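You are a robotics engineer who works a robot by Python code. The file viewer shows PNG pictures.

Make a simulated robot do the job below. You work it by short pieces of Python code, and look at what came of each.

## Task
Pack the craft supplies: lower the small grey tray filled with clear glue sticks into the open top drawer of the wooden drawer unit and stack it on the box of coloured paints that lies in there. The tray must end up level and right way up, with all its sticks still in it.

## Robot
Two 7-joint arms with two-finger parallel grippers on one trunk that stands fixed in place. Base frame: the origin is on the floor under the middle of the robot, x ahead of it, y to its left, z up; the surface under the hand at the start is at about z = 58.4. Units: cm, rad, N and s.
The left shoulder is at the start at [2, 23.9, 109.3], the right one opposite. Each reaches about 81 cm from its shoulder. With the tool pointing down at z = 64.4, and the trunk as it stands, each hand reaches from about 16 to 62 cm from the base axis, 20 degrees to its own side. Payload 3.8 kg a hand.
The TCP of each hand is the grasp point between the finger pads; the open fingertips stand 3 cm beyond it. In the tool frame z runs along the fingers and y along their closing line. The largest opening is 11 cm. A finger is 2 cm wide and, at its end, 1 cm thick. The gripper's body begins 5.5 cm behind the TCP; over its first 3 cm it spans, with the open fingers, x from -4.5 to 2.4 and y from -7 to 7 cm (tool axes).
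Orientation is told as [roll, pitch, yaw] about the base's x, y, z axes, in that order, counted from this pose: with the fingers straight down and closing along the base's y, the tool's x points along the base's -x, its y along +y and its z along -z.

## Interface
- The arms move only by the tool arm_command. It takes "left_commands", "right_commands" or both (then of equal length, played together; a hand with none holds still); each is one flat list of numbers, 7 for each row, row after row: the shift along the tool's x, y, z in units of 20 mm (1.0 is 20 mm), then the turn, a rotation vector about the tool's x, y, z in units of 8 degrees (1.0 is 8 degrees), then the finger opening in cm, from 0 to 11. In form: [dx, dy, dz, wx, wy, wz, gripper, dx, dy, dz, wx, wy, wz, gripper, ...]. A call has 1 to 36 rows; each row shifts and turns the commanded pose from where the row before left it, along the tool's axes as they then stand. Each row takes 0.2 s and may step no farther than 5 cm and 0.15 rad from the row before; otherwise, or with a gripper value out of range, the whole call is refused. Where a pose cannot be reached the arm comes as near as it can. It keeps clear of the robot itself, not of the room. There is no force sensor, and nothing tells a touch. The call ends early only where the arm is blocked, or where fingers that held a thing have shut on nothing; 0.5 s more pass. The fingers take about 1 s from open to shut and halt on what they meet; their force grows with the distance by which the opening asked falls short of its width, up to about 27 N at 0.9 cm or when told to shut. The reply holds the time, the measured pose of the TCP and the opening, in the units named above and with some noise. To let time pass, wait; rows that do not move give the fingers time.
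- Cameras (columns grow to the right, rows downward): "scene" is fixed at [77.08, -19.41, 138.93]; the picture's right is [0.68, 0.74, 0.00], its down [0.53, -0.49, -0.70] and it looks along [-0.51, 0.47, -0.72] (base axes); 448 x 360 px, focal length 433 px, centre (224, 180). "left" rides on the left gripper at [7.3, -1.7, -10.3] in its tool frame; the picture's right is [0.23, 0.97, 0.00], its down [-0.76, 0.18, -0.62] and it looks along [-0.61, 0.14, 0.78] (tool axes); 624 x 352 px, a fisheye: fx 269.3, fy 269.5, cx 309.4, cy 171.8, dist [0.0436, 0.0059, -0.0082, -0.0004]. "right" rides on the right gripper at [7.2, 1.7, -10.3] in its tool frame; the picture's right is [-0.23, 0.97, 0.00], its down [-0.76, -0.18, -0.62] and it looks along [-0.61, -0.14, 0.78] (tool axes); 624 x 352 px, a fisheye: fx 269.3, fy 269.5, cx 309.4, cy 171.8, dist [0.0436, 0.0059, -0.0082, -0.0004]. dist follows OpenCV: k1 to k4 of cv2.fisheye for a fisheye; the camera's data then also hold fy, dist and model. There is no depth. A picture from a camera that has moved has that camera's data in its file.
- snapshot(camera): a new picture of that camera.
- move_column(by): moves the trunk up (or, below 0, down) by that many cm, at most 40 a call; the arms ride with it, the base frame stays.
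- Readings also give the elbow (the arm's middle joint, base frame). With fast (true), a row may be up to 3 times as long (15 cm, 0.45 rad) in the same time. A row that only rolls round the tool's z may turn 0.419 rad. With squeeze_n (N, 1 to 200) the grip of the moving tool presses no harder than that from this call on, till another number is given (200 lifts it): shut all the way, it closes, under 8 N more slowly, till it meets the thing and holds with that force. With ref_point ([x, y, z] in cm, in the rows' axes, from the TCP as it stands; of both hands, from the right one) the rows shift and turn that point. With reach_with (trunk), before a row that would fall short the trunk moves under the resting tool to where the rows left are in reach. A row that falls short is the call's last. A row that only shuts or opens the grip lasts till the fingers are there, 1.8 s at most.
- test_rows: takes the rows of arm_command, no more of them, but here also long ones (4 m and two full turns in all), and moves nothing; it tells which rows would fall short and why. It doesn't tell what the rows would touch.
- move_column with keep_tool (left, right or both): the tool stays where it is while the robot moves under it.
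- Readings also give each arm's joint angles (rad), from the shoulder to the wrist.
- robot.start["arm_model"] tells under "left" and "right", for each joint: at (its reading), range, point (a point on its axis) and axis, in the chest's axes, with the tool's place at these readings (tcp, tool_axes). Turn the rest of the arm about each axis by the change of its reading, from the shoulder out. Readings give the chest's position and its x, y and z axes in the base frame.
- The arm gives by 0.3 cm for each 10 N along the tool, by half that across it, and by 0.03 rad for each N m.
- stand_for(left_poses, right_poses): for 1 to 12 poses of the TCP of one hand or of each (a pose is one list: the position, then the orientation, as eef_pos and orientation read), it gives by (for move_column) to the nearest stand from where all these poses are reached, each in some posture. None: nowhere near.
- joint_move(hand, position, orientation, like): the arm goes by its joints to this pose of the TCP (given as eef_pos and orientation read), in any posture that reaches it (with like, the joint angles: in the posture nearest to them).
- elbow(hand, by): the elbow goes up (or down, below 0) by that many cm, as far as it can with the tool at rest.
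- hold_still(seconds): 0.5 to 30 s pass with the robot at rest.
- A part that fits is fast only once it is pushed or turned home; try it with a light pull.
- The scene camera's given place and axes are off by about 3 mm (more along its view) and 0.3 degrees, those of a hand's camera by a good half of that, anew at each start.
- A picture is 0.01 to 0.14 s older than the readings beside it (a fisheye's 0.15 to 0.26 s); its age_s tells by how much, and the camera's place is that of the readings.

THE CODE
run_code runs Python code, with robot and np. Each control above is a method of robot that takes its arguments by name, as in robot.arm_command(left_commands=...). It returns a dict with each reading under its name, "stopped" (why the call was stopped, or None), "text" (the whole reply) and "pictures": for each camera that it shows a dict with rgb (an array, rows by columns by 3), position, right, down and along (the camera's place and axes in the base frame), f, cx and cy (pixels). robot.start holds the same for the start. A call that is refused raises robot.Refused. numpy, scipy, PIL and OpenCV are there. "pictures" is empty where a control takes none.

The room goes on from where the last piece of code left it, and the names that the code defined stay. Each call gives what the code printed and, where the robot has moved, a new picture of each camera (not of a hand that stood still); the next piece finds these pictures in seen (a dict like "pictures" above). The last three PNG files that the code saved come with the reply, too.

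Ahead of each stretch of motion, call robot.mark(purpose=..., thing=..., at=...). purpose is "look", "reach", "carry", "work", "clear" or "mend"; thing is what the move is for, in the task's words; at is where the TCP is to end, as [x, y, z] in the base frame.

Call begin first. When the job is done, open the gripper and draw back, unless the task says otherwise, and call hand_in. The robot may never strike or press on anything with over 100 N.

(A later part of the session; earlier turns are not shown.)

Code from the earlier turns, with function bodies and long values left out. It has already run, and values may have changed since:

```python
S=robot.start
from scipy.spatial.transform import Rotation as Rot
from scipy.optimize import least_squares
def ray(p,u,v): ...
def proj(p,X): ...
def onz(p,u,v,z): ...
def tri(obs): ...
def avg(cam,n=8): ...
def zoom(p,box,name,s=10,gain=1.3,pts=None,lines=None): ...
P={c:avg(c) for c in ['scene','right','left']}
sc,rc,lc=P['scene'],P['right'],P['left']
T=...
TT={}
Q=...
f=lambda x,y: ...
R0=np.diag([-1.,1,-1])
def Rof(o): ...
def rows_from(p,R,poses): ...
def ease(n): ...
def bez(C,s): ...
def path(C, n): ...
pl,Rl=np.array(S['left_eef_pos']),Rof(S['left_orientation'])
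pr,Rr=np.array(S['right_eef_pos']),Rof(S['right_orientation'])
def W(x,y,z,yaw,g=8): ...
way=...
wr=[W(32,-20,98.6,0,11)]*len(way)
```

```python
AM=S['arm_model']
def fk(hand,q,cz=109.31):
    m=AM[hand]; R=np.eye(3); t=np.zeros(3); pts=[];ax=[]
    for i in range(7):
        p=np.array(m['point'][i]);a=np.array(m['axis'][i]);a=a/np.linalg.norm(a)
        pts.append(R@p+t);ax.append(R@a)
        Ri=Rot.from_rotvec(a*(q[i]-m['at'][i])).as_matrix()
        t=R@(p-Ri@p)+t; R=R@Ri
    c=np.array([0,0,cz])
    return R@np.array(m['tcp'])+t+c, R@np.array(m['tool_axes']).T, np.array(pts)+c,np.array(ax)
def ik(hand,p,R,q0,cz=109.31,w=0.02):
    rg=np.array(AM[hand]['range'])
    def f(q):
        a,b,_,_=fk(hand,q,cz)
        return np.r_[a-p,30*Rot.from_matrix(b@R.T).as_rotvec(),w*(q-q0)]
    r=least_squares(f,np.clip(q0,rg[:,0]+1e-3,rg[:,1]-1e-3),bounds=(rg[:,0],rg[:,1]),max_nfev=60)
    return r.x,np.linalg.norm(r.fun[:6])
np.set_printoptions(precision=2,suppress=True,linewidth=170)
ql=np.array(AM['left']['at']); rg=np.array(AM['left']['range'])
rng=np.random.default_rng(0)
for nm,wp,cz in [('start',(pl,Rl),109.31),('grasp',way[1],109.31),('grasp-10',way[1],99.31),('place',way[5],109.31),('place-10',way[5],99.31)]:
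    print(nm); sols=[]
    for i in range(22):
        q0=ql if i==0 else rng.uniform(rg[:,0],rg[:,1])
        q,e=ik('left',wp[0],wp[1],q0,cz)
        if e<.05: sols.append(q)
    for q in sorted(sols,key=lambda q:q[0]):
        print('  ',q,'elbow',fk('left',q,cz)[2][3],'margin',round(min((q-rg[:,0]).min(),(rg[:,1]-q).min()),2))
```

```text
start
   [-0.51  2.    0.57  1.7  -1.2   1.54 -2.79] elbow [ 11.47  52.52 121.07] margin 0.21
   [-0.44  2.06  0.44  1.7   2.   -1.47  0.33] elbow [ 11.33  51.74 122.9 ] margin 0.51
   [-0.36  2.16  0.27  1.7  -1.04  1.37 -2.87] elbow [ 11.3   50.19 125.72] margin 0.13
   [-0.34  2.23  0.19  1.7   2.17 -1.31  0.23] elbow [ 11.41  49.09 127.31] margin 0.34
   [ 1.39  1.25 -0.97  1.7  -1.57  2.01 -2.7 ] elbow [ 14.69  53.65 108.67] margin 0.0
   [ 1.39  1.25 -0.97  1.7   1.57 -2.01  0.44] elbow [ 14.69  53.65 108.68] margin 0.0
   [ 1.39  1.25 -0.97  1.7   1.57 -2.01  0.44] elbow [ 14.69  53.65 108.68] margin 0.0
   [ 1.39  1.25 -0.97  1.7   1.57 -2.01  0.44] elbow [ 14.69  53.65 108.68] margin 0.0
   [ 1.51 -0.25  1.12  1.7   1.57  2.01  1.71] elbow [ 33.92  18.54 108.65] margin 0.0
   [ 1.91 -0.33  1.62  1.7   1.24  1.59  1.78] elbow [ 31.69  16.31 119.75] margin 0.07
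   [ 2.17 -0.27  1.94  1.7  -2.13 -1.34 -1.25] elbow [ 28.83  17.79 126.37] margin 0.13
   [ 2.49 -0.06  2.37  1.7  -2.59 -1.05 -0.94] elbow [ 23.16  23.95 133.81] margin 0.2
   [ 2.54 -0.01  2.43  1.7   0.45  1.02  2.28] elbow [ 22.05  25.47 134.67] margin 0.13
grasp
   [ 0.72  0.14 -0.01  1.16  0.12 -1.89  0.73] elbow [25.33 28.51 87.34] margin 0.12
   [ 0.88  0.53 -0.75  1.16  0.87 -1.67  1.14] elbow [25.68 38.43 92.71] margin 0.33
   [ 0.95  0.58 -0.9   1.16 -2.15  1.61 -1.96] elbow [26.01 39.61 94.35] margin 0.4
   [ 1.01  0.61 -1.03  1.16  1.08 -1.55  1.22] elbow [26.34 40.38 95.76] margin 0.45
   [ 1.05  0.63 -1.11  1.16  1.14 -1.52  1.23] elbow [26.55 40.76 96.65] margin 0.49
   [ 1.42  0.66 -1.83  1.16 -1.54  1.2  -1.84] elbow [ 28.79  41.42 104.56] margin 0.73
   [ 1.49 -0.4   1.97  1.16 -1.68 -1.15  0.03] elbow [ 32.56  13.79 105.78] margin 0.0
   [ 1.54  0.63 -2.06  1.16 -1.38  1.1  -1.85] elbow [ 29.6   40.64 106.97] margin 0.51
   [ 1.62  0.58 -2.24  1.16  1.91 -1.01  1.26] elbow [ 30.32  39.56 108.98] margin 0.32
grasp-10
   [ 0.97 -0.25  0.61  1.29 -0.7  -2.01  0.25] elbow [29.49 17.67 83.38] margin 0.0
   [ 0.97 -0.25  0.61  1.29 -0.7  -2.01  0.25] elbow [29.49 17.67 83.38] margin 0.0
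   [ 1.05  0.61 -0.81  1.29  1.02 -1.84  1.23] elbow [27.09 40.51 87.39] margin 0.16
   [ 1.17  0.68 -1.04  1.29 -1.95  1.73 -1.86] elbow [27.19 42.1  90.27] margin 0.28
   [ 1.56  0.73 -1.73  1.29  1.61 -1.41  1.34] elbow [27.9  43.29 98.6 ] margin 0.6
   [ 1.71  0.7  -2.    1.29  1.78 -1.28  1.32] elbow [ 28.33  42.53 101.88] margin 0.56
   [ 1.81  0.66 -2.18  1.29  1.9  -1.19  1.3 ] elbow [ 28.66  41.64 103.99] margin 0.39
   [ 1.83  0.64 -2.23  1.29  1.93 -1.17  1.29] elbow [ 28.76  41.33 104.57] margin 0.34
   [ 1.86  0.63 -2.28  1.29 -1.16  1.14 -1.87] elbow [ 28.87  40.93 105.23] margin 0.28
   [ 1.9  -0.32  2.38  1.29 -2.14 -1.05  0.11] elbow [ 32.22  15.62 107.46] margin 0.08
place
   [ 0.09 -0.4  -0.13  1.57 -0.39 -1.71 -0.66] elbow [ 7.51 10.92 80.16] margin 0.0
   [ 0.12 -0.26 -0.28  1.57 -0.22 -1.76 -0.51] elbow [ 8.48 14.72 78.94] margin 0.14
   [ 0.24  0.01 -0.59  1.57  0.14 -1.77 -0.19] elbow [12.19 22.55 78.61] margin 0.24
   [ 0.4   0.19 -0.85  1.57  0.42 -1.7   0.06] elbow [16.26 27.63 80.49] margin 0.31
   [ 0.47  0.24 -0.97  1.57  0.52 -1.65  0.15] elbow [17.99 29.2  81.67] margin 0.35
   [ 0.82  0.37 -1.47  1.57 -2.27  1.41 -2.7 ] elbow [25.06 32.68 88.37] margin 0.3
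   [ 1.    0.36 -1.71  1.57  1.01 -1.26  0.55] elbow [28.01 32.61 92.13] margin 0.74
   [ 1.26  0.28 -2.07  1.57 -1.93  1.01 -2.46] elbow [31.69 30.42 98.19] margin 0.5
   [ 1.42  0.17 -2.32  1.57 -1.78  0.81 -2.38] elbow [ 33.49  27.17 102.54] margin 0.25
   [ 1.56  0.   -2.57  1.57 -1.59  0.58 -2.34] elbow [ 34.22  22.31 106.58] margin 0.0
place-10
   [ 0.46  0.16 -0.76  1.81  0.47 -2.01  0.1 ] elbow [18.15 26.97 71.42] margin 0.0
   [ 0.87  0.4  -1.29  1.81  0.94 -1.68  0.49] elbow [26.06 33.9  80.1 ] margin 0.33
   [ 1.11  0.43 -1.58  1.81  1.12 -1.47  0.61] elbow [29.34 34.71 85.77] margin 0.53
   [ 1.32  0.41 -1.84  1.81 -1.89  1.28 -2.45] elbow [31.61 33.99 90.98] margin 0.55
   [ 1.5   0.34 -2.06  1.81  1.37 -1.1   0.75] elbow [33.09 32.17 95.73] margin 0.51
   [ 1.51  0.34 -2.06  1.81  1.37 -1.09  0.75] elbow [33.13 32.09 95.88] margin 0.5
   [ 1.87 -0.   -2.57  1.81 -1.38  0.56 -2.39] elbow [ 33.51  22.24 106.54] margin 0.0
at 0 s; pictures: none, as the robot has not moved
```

```python
for seed in ([1.42,0.66,-1.83,1.16,1.6,-1.2,1.3],[1.3,0.72,-1.45,1.2,1.4,-1.4,1.3]):
    qg,e=ik('left',way[0][0],way[0][1],np.array(seed))
    print(qg,e)
    for s in np.linspace(0,1,11):
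        p,R,pts,_=fk('left',ql+(qg-ql)*s)
        print(round(s,1),p,'z',R[:,2],'elbow',pts[3],'wrist',pts[5])
    q=qg
    for wp in way:
        q,e=ik('left',wp[0],wp[1],q); print(wp[0],q,round(e,3),fk('left',q)[2][3])
```

```text
[ 1.53  0.71 -1.81  1.26  1.62 -1.31  1.33] 4.093519974212297e-06
0.0 [ 40.4   44.79 102.17] z [ 0.  0. -1.] elbow [ 11.35  51.73 122.91] wrist [ 40.39  44.78 121.17]
0.1 [ 38.2   50.78 100.05] z [ 0.04 -0.06 -1.  ] elbow [  7.64  53.89 120.07] wrist [ 37.46  51.92 119.  ]
0.2 [36.32 54.34 96.14] z [ 0.06 -0.14 -0.99] elbow [  5.27  55.35 116.17] wrist [ 35.11  56.99 114.92]
0.3 [35.56 55.27 91.14] z [ 0.07 -0.23 -0.97] elbow [  4.54  56.06 111.76] wrist [ 34.16  59.6  109.59]
0.4 [36.23 53.72 85.99] z [ 0.07 -0.31 -0.95] elbow [  5.49  56.01 107.46] wrist [ 34.98  59.64 104.  ]
0.5 [38.19 50.19 81.57] z [ 0.04 -0.38 -0.93] elbow [  8.    55.22 103.84] wrist [37.47 57.32 99.17]
0.6 [41.   45.42 78.45] z [-0.   -0.4  -0.91] elbow [ 11.71  53.74 101.42] wrist [41.09 53.08 95.84]
0.7 [44.2  40.28 76.86] z [-0.05 -0.38 -0.92] elbow [ 16.14  51.64 100.52] wrist [45.13 47.56 94.38]
0.8 [47.5  35.63 76.76] z [-0.08 -0.31 -0.95] elbow [ 20.74  49.04 101.31] wrist [48.93 41.49 94.77]
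0.9 [50.87 32.18 78.09] z [-0.06 -0.18 -0.98] elbow [ 24.95  46.02 103.72] wrist [52.09 35.56 96.75]
1.0 [54.45 30.35 81.  ] z [ 0. -0. -1.] elbow [ 28.28  42.7  107.55] wrist [ 54.45  30.34 100.  ]
[54.45 30.35 81.  ] [ 1.53  0.71 -1.81  1.26  1.62 -1.31  1.33] 0.0 [ 28.28  42.7  107.55]
[54.45 30.35 74.9 ] [ 1.42  0.66 -1.83  1.16  1.6  -1.2   1.3 ] 0.0 [ 28.78  41.42 104.53]
[54.45 30.35 78.  ] [ 1.48  0.69 -1.82  1.22  1.61 -1.26  1.32] 0.0 [ 28.53  42.16 106.1 ]
[45. 20. 78.] [ 1.51  0.71 -1.87  1.72  1.47 -1.25  1.21] 0.0 [ 28.21  42.72 106.81]
[37.   6.1 72. ] [ 1.4   0.37 -1.95  1.8   1.3  -1.18  0.72] 0.0 [ 32.37  33.12 102.95]
[37.   6.1 62.6] [ 1.23  0.3  -2.02  1.57  1.19 -1.05  0.67] 0.0 [31.31 30.82 97.45]
[37.   6.1 78. ] [ 1.5   0.41 -1.88  1.89  1.4  -1.27  0.73] 0.0 [ 32.52  34.21 106.19]
[ 1.33  0.72 -1.46  1.26  1.41 -1.47  1.32] 2.031541514630417e-06
0.0 [ 40.4   44.79 102.17] z [ 0.  0. -1.] elbow [ 11.35  51.73 122.91] wrist [ 40.39  44.78 121.17]
0.1 [ 38.4   50.77 100.44] z [ 0.04 -0.04 -1.  ] elbow [  7.86  53.84 120.08] wrist [ 37.67  51.51 119.41]
0.2 [36.59 54.64 97.03] z [ 0.06 -0.1  -0.99] elbow [  5.56  55.29 116.3 ] wrist [ 35.45  56.47 115.91]
0.3 [35.68 56.19 92.5 ] z [ 0.07 -0.16 -0.98] elbow [  4.7   56.03 112.01] wrist [ 34.42  59.31 111.2 ]
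0.4 [36.05 55.47 87.63] z [ 0.06 -0.23 -0.97] elbow [  5.35  56.04 107.71] wrist [ 34.97  59.9  106.07]
0.5 [37.73 52.81 83.21] z [ 0.03 -0.29 -0.96] elbow [  7.44  55.33 103.91] wrist [ 37.1   58.3  101.39]
0.6 [40.42 48.72 79.85] z [-0.   -0.32 -0.95] elbow [ 10.72  53.94 101.05] wrist [40.45 54.75 97.87]
0.7 [43.73 43.82 77.91] z [-0.04 -0.31 -0.95] elbow [14.82 51.92 99.45] wrist [44.44 49.66 95.97]
0.8 [47.28 38.77 77.47] z [-0.06 -0.25 -0.97] elbow [19.3  49.35 99.31] wrist [48.43 43.54 95.83]
0.9 [50.88 34.14 78.52] z [-0.05 -0.15 -0.99] elbow [ 23.68  46.31 100.66] wrist [51.88 36.93 97.28]
1.0 [54.45 30.35 81.  ] z [ 0. -0. -1.] elbow [ 27.52  42.9  103.4 ] wrist [ 54.45  30.34 100.  ]
[54.45 30.35 81.  ] [ 1.33  0.72 -1.46  1.26  1.41 -1.47  1.32] 0.0 [ 27.52  42.9  103.4 ]
[54.45 30.35 74.9 ] [ 1.24  0.67 -1.48  1.16  1.38 -1.36  1.29] 0.0 [ 27.63  41.69 100.73]
[54.45 30.35 78.  ] [ 1.28  0.7  -1.47  1.22  1.39 -1.42  1.31] 0.0 [ 27.56  42.4  102.1 ]
[45. 20. 78.] [ 1.27  0.73 -1.54  1.72  1.32 -1.44  1.18] 0.0 [ 26.8   43.26 101.72]
[37.   6.1 72. ] [ 1.22  0.42 -1.73  1.8   1.18 -1.36  0.66] 0.0 [30.58 34.38 98.32]
[37.   6.1 62.6] [ 1.07  0.35 -1.81  1.57  1.07 -1.2   0.59] 0.0 [29.13 32.26 93.77]
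[37.   6.1 78. ] [ 1.32  0.45 -1.67  1.89  1.29 -1.45  0.69] 0.0 [ 31.31  35.13 101.42]
at 0 s; pictures: none, as the robot has not moved
```

```python
print('black cap',tri([(sc,*f(1081,329)),(lc,*f(1222,190))]))
print('teal cap',tri([(sc,*f(1202,352)),(lc,*f(1239,367))]))
print('file corner',tri([(sc,*f(1262,266)),(lc,*f(1425,420))]))
print('file corner2',tri([(sc,*f(1230,172)),(lc,*f(1637,318))]))
print('green box',tri([(sc,*f(1193,562)),(lc,*f(880,437))]),tri([(sc,*f(1246,636)),(lc,*f(794,511)),(rc,*f(1667,412))]))
for end in [(53.5,30.35,86),(53.5,30.35,89),(53.5,30.35,92)]:
    qg,e=ik('left',np.array(end),way[0][1],np.array([1.45,0.76,-1.5,1.35,1.5,-1.5,1.33]))
    print(end,qg,e)
    for s in np.linspace(0.2,1,9):
        p,R,pts,_=fk('left',ql+(qg-ql)*s)
        print(round(s,1),p,'tips',p+R@[0,6.5,3],p+R@[0,-6.5,3])
```

```text
black cap (array([39.03, 57.36, 79.21]), [0.29, 0.29])
teal cap (array([46.81, 61.71, 79.13]), [0.23, 0.23])
file corner (array([45.48, 71.24, 81.72]), [0.1, 0.1])
file corner2 (array([36.23, 81.94, 81.37]), [0.38, 0.38])
green box (array([57.  , 45.96, 75.78]), [0.14, 0.14]) (array([62.78, 42.16, 76.22]), [0.3, 0.22, 0.13])
(53.5, 30.35, 86) [ 1.45  0.77 -1.51  1.35  1.49 -1.53  1.37] 9.910127493681545e-07
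0.2 [36.36 53.95 97.69] tips [33.63 59.4  93.95] [39.43 47.87 95.47]
0.3 [35.51 55.18 93.62] tips [31.89 59.79 89.51] [39.51 49.52 91.83]
0.4 [36.01 54.25 89.3 ] tips [31.77 58.06 84.98] [40.58 48.94 87.83]
0.5 [37.8  51.48 85.52] tips [33.14 54.73 81.16] [42.64 46.39 84.18]
0.6 [40.53 47.41 82.85] tips [35.62 50.42 78.6 ] [45.43 42.38 81.45]
0.7 [43.76 42.66 81.57] tips [38.74 45.77 77.52] [48.56 37.6  79.94]
0.8 [47.11 37.87 81.71] tips [42.11 41.36 77.95] [51.75 32.8  79.7 ]
0.9 [50.37 33.63 83.21] tips [45.53 37.65 79.79] [54.9  28.68 80.7 ]
1.0 [53.5  30.35 86.  ] tips [48.9  34.95 83.  ] [58.1  25.75 83.  ]
(53.5, 30.35, 89) [ 1.5   0.77 -1.5   1.36  1.52 -1.58  1.37] 1.7051688821472683e-06
0.2 [36.3  53.8  98.13] tips [33.58 59.25 94.38] [39.35 47.71 95.94]
0.3 [35.49 54.97 94.3 ] tips [31.89 59.57 90.15] [39.46 49.28 92.55]
0.4 [36.06 54.01 90.25] tips [31.86 57.82 85.88] [40.6  48.65 88.83]
0.5 [37.93 51.24 86.77] tips [33.33 54.5  82.36] [42.74 46.09 85.5 ]
0.6 [40.74 47.2  84.43] tips [35.89 50.22 80.12] [45.59 42.1  83.11]
0.7 [44.01 42.5  83.5 ] tips [39.04 45.63 79.41] [48.76 37.37 81.95]
0.8 [47.35 37.78 84.01] tips [42.41 41.28 80.21] [51.94 32.65 82.06]
0.9 [50.54 33.59 85.87] tips [45.73 37.63 82.43] [55.04 28.6  83.39]
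1.0 [53.5  30.35 89.  ] tips [48.9  34.95 86.  ] [58.1  25.75 86.  ]
(53.5, 30.35, 92) [ 1.55  0.77 -1.48  1.36  1.54 -1.64  1.37] 2.624252430925522e-06
0.2 [36.24 53.7  98.56] tips [33.54 59.14 94.78] [39.29 47.59 96.39]
0.3 [35.47 54.83 94.94] tips [31.9  59.41 90.76] [39.43 49.11 93.25]
0.4 [36.11 53.83 91.14] tips [31.95 57.62 86.71] [40.63 48.44 89.79]
0.5 [38.08 51.07 87.95] tips [33.52 54.3  83.47] [42.85 45.86 86.76]
0.6 [40.96 47.04 85.93] tips [36.16 50.06 81.56] [45.77 41.88 84.7 ]
0.7 [44.28 42.38 85.37] tips [39.36 45.52 81.21] [48.98 37.18 83.89]
0.8 [47.61 37.7  86.25] tips [42.71 41.23 82.4 ] [52.15 32.51 84.36]
0.9 [50.71 33.56 88.49] tips [45.94 37.62 85.02] [55.18 28.53 86.04]
1.0 [53.5  30.35 92.  ] tips [48.9  34.95 89.  ] [58.1  25.75 89.  ]
at 0 s; pictures: none, as the robot has not moved
```

```python
tgt=np.array([54.4,30.35,91.0])
qg,e=ik('left',tgt,way[0][1],np.array([1.53,0.76,-1.5,1.35,1.53,-1.6,1.36]))
robot.mark(purpose='reach',thing='small grey tray of glue sticks',at=[54.45,30.35,74.9])
try:
    r=robot.joint_move(hand='left',position=tgt.tolist(),orientation=[0,0,np.radians(45)],like=qg.tolist())
    print(r['text'])
except robot.Refused as ex: print('refused',ex)
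```

```text
clock: 4.1
left_eef_pos: [54.49, 30.43, 91.04]
left_orientation: [-0.002, 0.002, 0.787]
left_grip_width: 11.01
left_joint angles: [1.497, 0.747, -1.426, 1.311, 1.496, -1.646, 1.344]
left_elbow: [27.42, 43.26, 107.94]
right_eef_pos: [42.18, 0.42, 98.61]
right_orientation: [0.0, 0.0, -0.001]
right_grip_width: 10.99
right_joint angles: [1.567, 0.194, -1.307, 1.588, -1.571, 1.833, -1.747]
right_elbow: [33.99, -27.54, 110.04]
trunk travel left (down, up): [-18.9, 38.1]
chest position: [0.14, 0.0, 109.3]
chest axes: [[1.0, 0.0, 0.0001], [0.0, 1.0, 0.0], [-0.0001, 0.0, 1.0]]
at 4 s; pictures: scene, left
```

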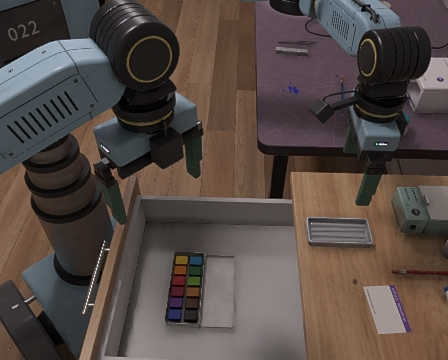

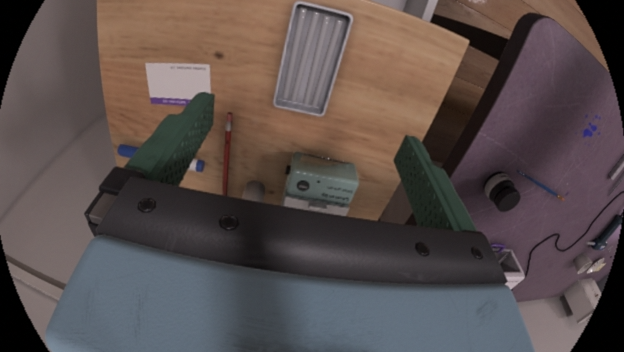

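```python
l2=avg('left')
top=[TT[k] for k in 'ABCD']
zoom(l2,(255,0,375,125),'a.png',9,pts=top)
zoom(l2,(135,40,250,135),'b.png',9)
zoom(sc,(345,262,425,342),'c.png',12)
print([proj(l2,x) for x in top])
```

```text
[array([353.05,  14.87]), array([323.57, 115.13]), array([273.26, 104.72]), array([295.46,   0.79])]
at 4 s; pictures: a.png, b.png, c.png
```

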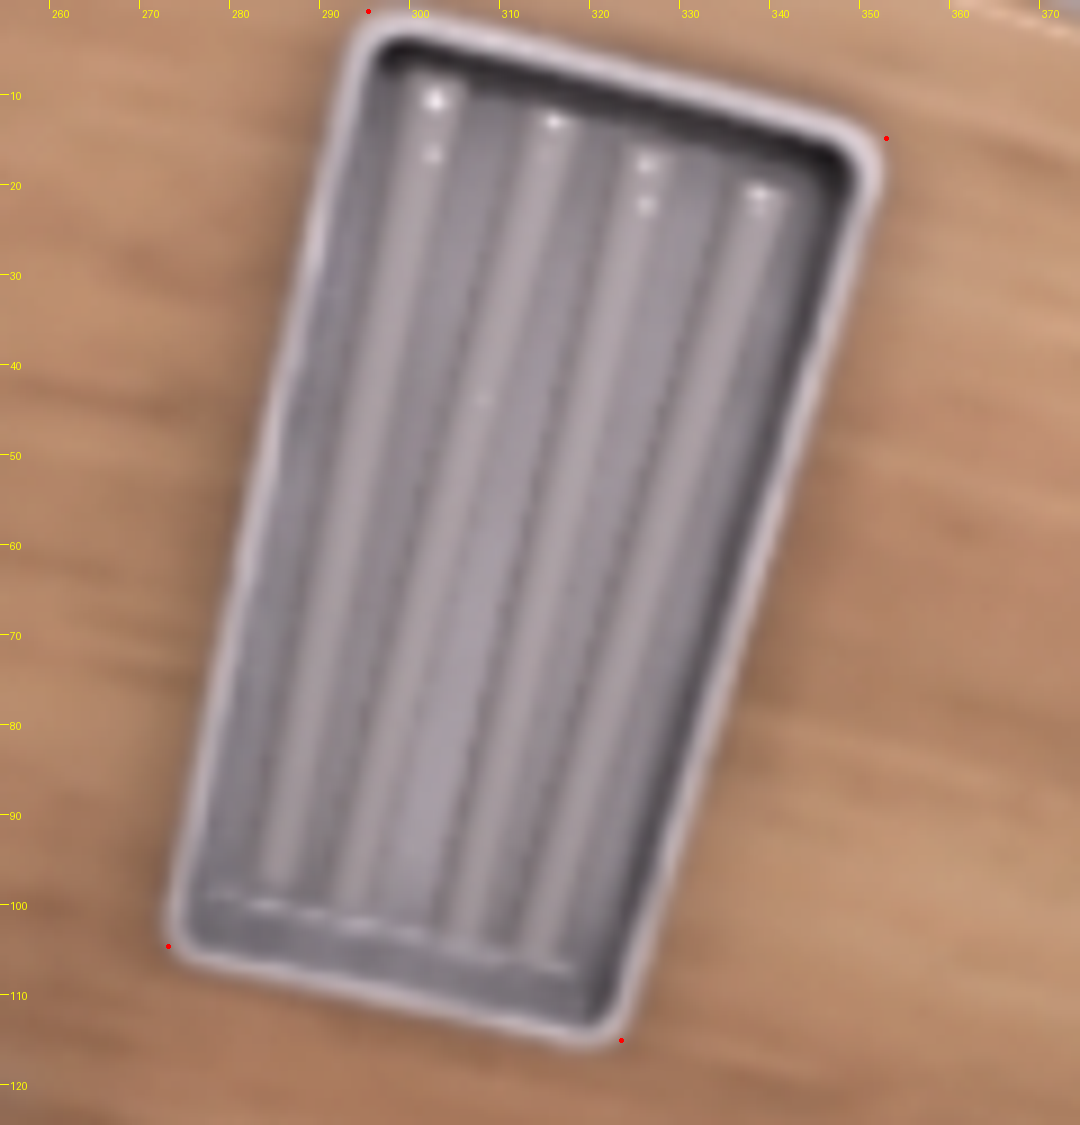

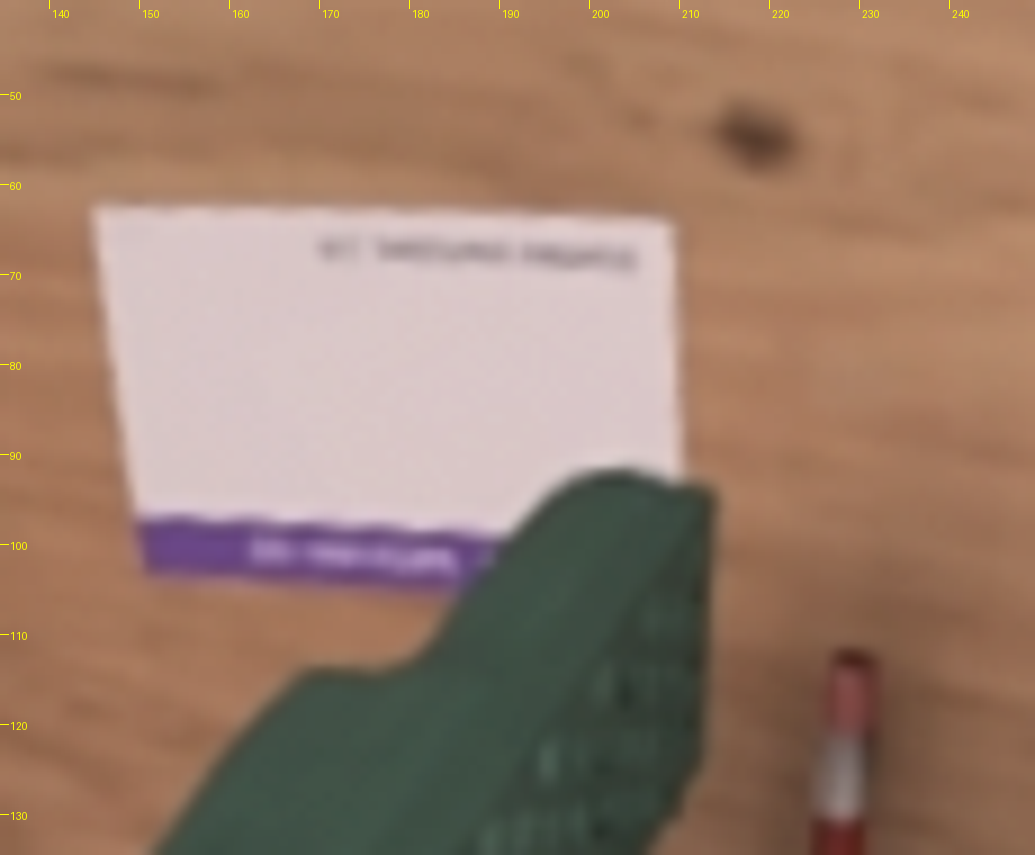

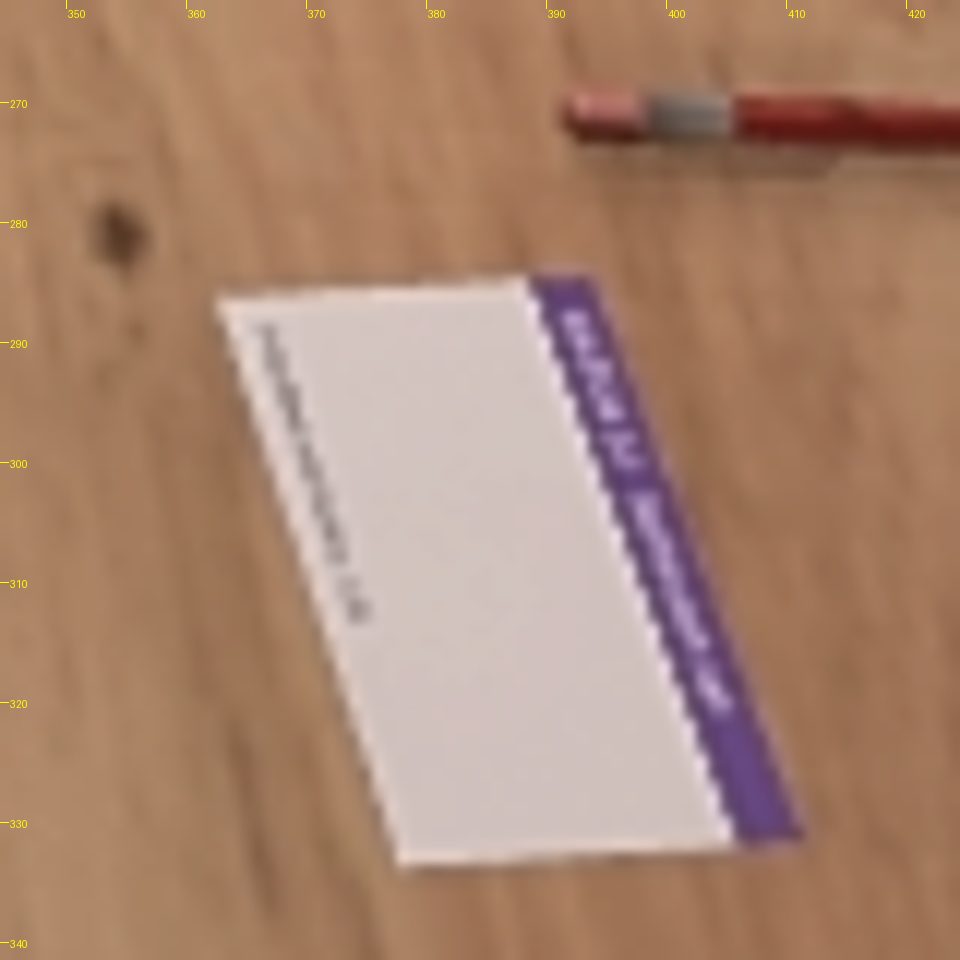

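```python
for a,b in [((354.3,281),(218.4,54.8)),((362.3,286.2),(209.5,63.8)),((377.8,333.8),(144.6,62.2)),((411.7,331.8),(150.6,103.5))]:
    print(tri([(sc,*a),(l2,*b)]))
print('knot',tri([(rc,467.3,137.5),(l2,218.4,54.8)]))
print('corner',tri([(lc,*f(787,17)),(l2,469,40.5)]))
L2={'A':(353,14.3),'B':(323,116.3),'C':(272.8,105.8),'D':(295,0.3)}
for k in 'ABCD':
    print(k,tri([(l2,*L2[k]),(lc,*T[k][2])]),tri([(l2,*L2[k]),(lc,*T[k][2]),(rc,*T[k][1])]))
# wall height from scene: near rim vs near bottom edge
m=(TT['C']+TT['D'])/2
for h in (0,1.5,1.8,2.0): print(h,proj(sc,m-[0,0,h]))
def cur(r,h): return np.array(r[h+'_eef_pos']),Rof(r[h+'_orientation'])
pl,Rl=cur(r,'left');pr,Rr=cur(r,'right')
G=[54.52,30.42,74.85]
Lp=path([[*pl,45,11],[G[0],G[1],86,44.8,8],[G[0],G[1],80,44.8,8],[*G,44.8,8]],10)
Rp=path([[*pr,0,11],[33,-17,98.6,0,11]],10)
print(robot.test_rows(left_commands=rows_from(pl,Rl,Lp+way[2:]),right_commands=rows_from(pr,Rr,Rp+[Rp[-1]]*5))['text'])
```

```text
(array([62.95, 24.52, 71.84]), [0.18, 0.18])
(array([64.5 , 24.7 , 71.82]), [0.18, 0.18])
(array([71.17, 19.28, 71.78]), [0.23, 0.23])
(array([74.71, 23.59, 71.77]), [0.21, 0.21])
knot (array([62.75, 24.46, 71.68]), [0.12, 0.12])
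corner (array([37.12, 37.12, 71.72]), [0.03, 0.03])
A (array([48.32, 28.35, 73.25]), [0.05, 0.05]) (array([48.31, 28.33, 73.17]), [0.07, 0.05, 0.04])
B (array([56.53, 36.55, 73.44]), [0.16, 0.16]) (array([56.52, 36.56, 73.28]), [0.22, 0.12, 0.14])
C (array([60.64, 32.42, 73.36]), [0.18, 0.18]) (array([60.7 , 32.41, 73.23]), [0.2, 0.16, 0.05])
D (array([52.45, 24.27, 73.12]), [0.05, 0.05]) (array([52.45, 24.27, 73.1 ]), [0.05, 0.05, 0.01])
0 [338.94 242.35]
1.5 [337.41 247.08]
1.8 [337.11 248.01]
2.0 [336.92 248.63]
every row is in reach
at 4 s; pictures: scene
```

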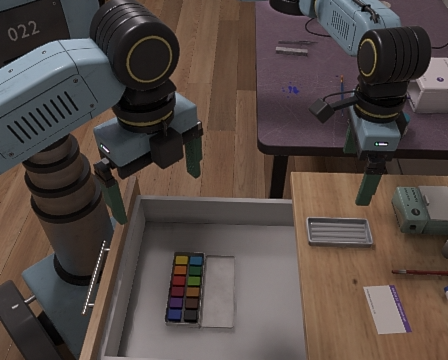

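```python
pts=[pl+Rl@np.array([x,y,z]) for x in (-1,1) for y in (-5.5,5.5) for z in (3,2,0)]
zoom(l2,(150,70,470,230),'a.png',5,gain=1.8,pts=pts)
s2=avg('scene')
zoom(s2,(335,130,410,225),'b.png',10,gain=1.8,pts=pts)
for uv,y in [((214,94),-5.5),((212.5,125),-5.5),((406,135.5),5.5),((394,160),5.5)]:
    o,d=ray(l2,*uv);o=Rl.T@(o-pl);d=Rl.T@d;print(o+d*(y-o[1])/d[1])
```

```text
[ 1.32 -5.5   2.55]
[-0.55 -5.5   2.53]
[1.01 5.5  3.03]
[-0.83  5.5   3.02]
at 4 s; pictures: a.png, b.png
```

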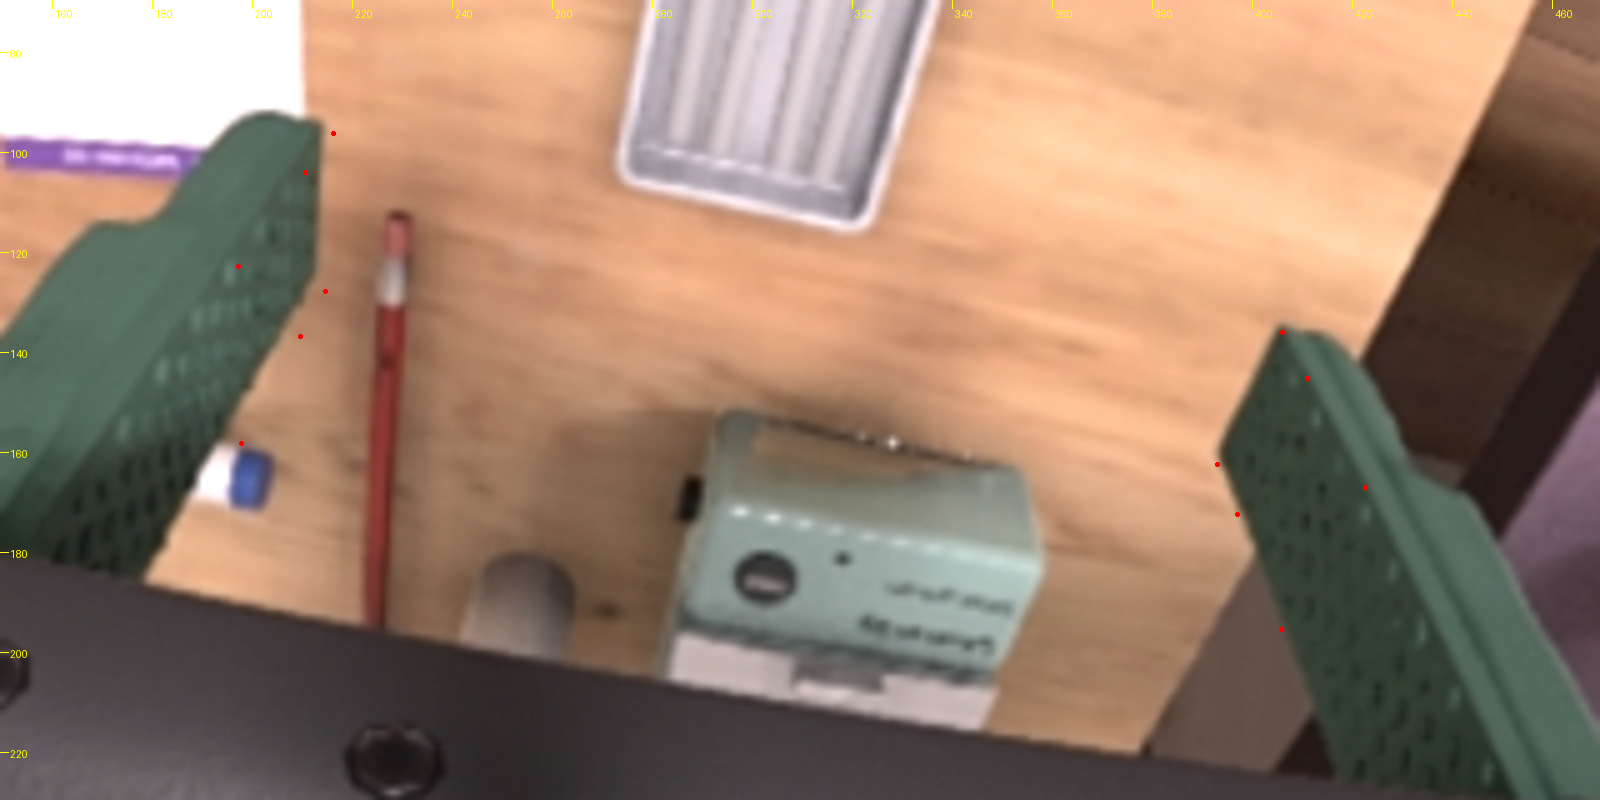

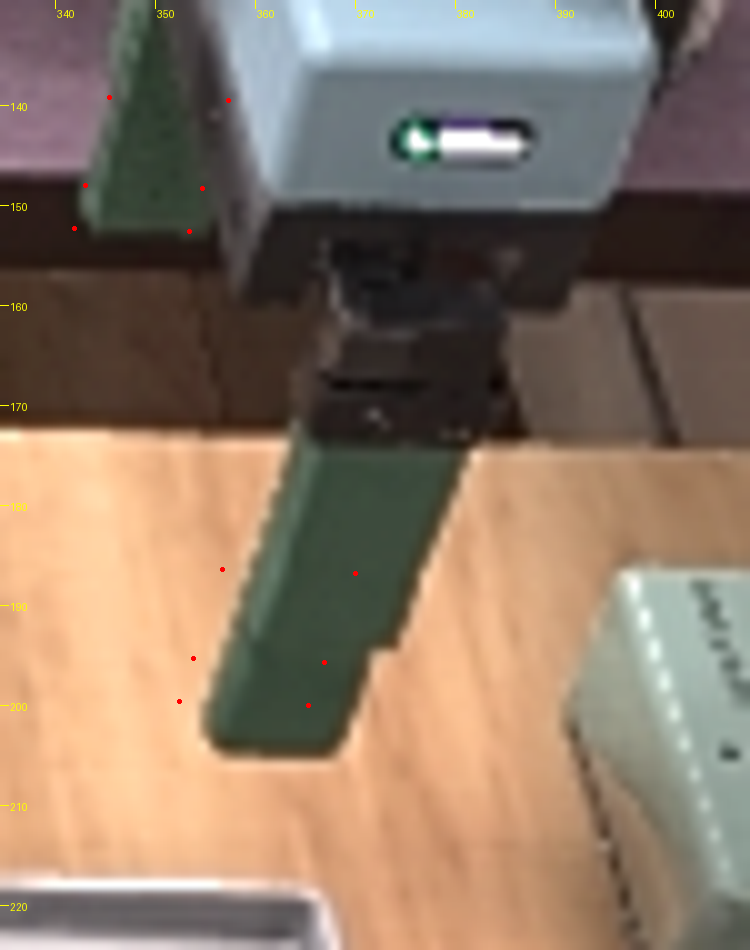

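```python
G=[54.52,30.42,75.05]
Lp=path([[*pl,45,11],[G[0],G[1],85,44.8,8],[G[0],G[1],79,44.8,7.6],[*G,44.8,7.6]],10)
Rp=path([[*pr,0,11],[33,-17,98.6,0,11]],10)
robot.mark(purpose='reach',thing='small grey tray of glue sticks',at=G)
r=robot.arm_command(left_commands=rows_from(pl,Rl,Lp),right_commands=rows_from(pr,Rr,Rp))
print(r['text'])
l3=avg('left');s3=avg('scene');r3=avg('right')
zoom(l3,(200,0,420,220),'a.png',5,pts=top)
zoom(s3,(295,190,395,275),'b.png',10)
zoom(r3,(370,0,500,130),'c.png',8)
```

```text
clock: 6.6
left_eef_pos: [54.4, 30.39, 74.93]
left_orientation: [0.004, -0.002, 0.78]
left_grip_width: 7.57
left_joint angles: [1.253, 0.675, -1.506, 1.168, 1.391, -1.353, 1.283]
left_elbow: [27.9, 41.84, 101.02]
right_eef_pos: [32.84, -16.78, 98.65]
right_orientation: [0.0, 0.0, -0.001]
right_grip_width: 10.99
right_joint angles: [1.653, 0.817, -1.361, 2.225, -1.36, 1.747, -1.709]
right_elbow: [26.08, -45.54, 111.88]
left joints allow a turn about the tool's z of: [4.189, -1.745]
right joints allow a turn about the tool's z of: [4.712, -1.222]
trunk travel left (down, up): [-18.9, 38.1]
chest position: [0.01, 0.08, 109.23]
chest axes: [[1.0, 0.0, 0.0], [0.0, 1.0, -0.0001], [0.0, 0.0001, 1.0]]
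at 7 s; pictures: scene, right, left, a.png, b.png, c.png
```

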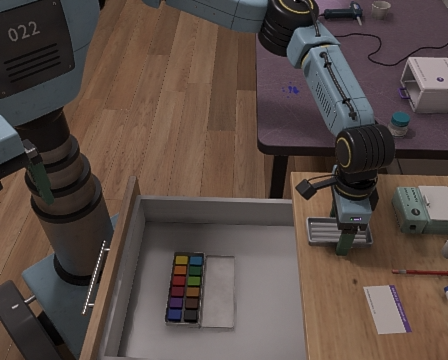

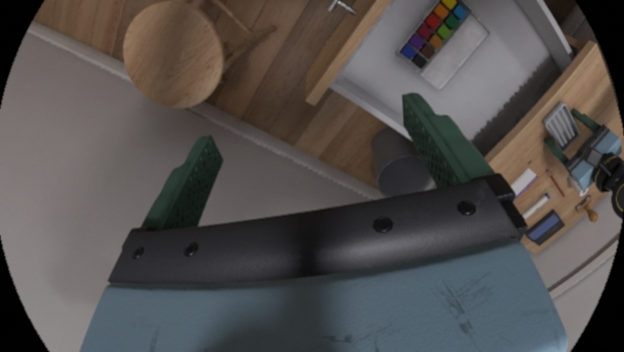

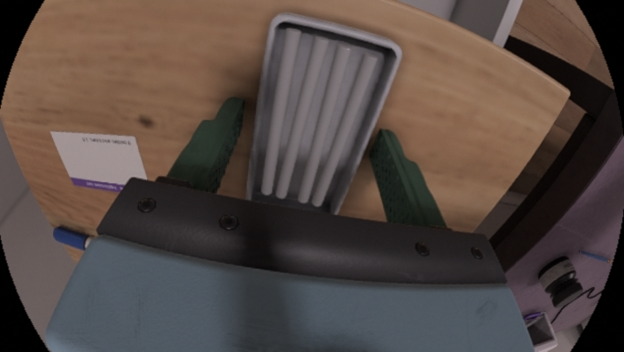

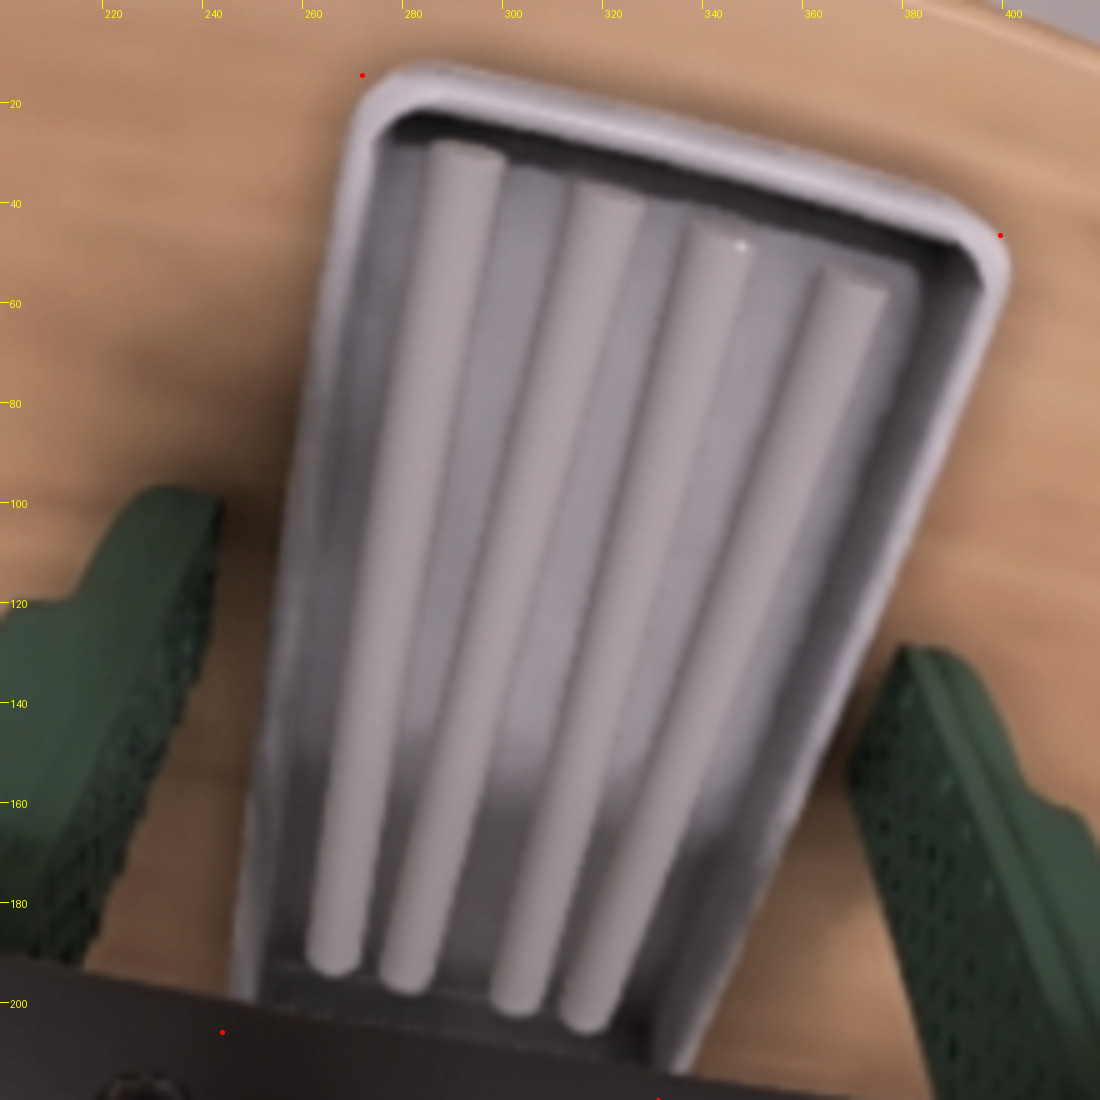

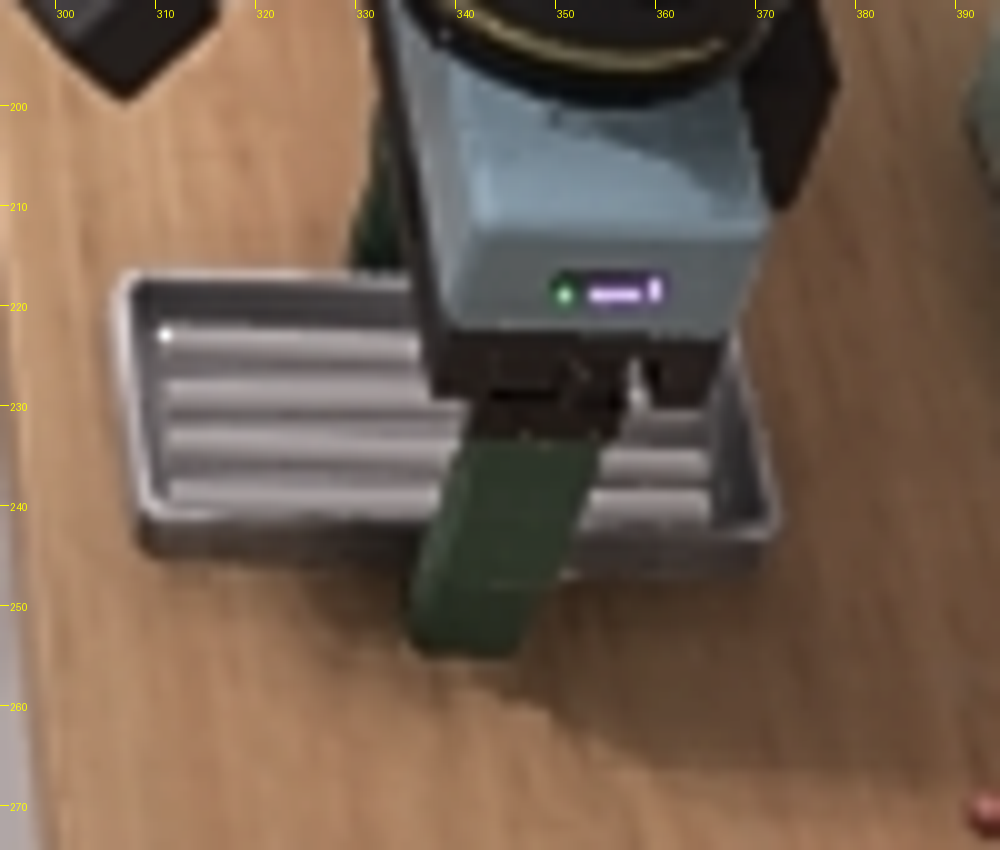

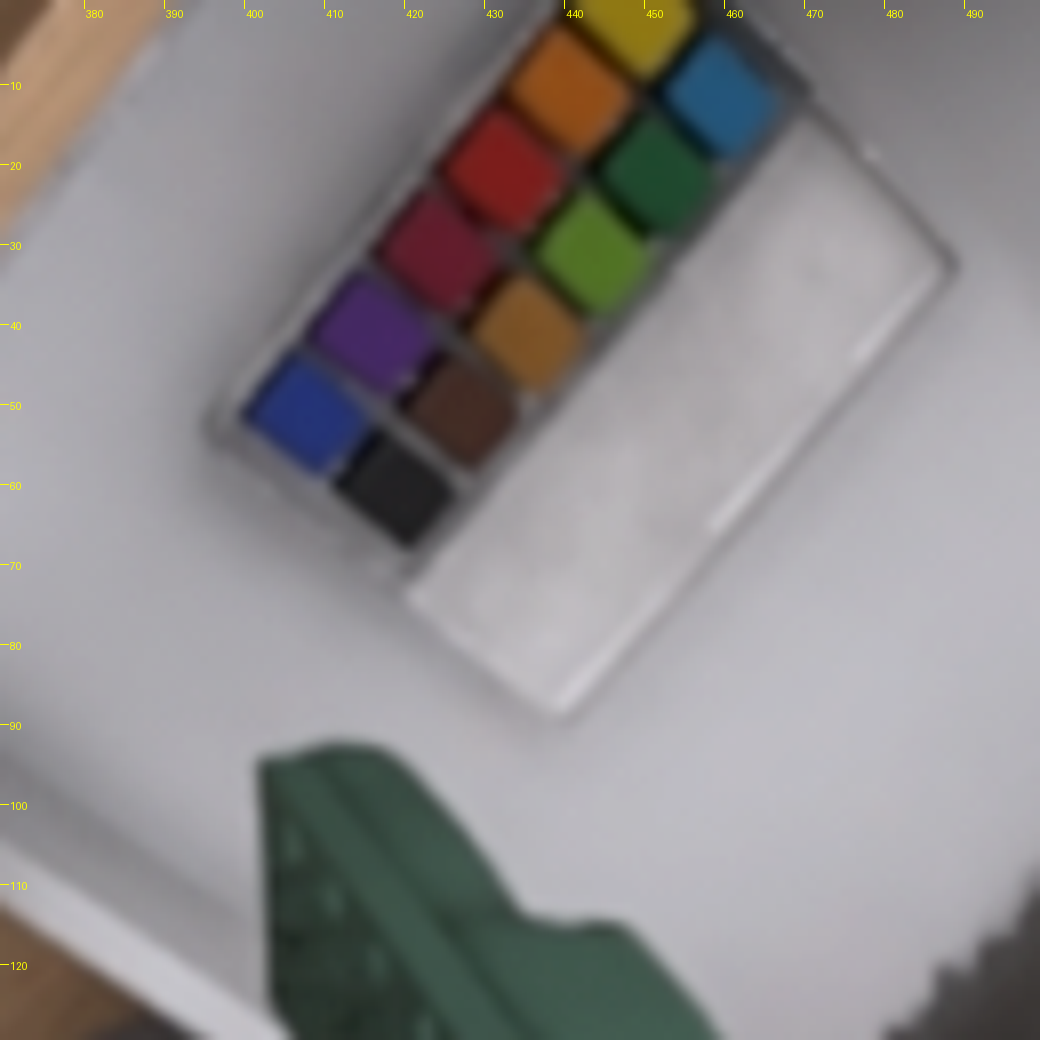

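```python
r=robot.arm_command(left_commands=[0,0,0,0,0,0,0],squeeze_n=14)
print(r['text'])
l4=avg('left'); pg,Rg=cur(r,'left')
zoom(l4,(200,0,420,220),'a.png',5,pts=top)
zoom(l4,(40,100,180,200),'b.png',7)
for k,a,b in [('blue',(174.2,314),(407.5,51.3)),('lblue',(195.6,260.2),(459.8,11.7)),('orange',(179.8,269.7),(440.7,11)),('lgreen',(193.6,280.5),(443.6,31.7))]:
    print(k,tri([(sc,*a),(r3,*b)]),onz(r3,*b,59.1),onz(sc,*a,59.1))
```

```text
clock: 7.9
left_eef_pos: [54.39, 30.39, 74.93]
left_orientation: [0.004, -0.002, 0.78]
left_grip_width: 5.95
left_joint angles: [1.253, 0.677, -1.506, 1.168, 1.393, -1.353, 1.283]
left_elbow: [27.9, 41.84, 101.02]
right_eef_pos: [32.84, -16.81, 98.65]
right_orientation: [0.0, 0.0, -0.001]
right_grip_width: 10.99
right_joint angles: [1.653, 0.817, -1.361, 2.225, -1.36, 1.749, -1.709]
right_elbow: [26.08, -45.54, 111.88]
left joints allow a turn about the tool's z of: [4.189, -1.745]
trunk travel left (down, up): [-18.9, 38.1]
chest position: [0.01, 0.07, 109.22]
chest axes: [[1.0, 0.0, 0.0], [0.0, 1.0, 0.0], [0.0, 0.0, 1.0]]
blue (array([40.56,  0.75, 58.75]), [0.11, 0.11]) [40.46  0.53 59.1 ] [40.7   0.77 59.1 ]
lblue (array([33.83, 12.02, 58.83]), [0.04, 0.04]) [33.79 11.83 59.1 ] [33.96 11.95 59.1 ]
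orange (array([33.43,  7.94, 58.93]), [0.05, 0.05]) [33.41  7.81 59.1 ] [33.51  7.93 59.1 ]
lgreen (array([37.47,  8.36, 58.94]), [0.1, 0.1]) [37.44  8.18 59.1 ] [37.52  8.41 59.1 ]
at 8 s; pictures: scene, left, a.png, b.png
```

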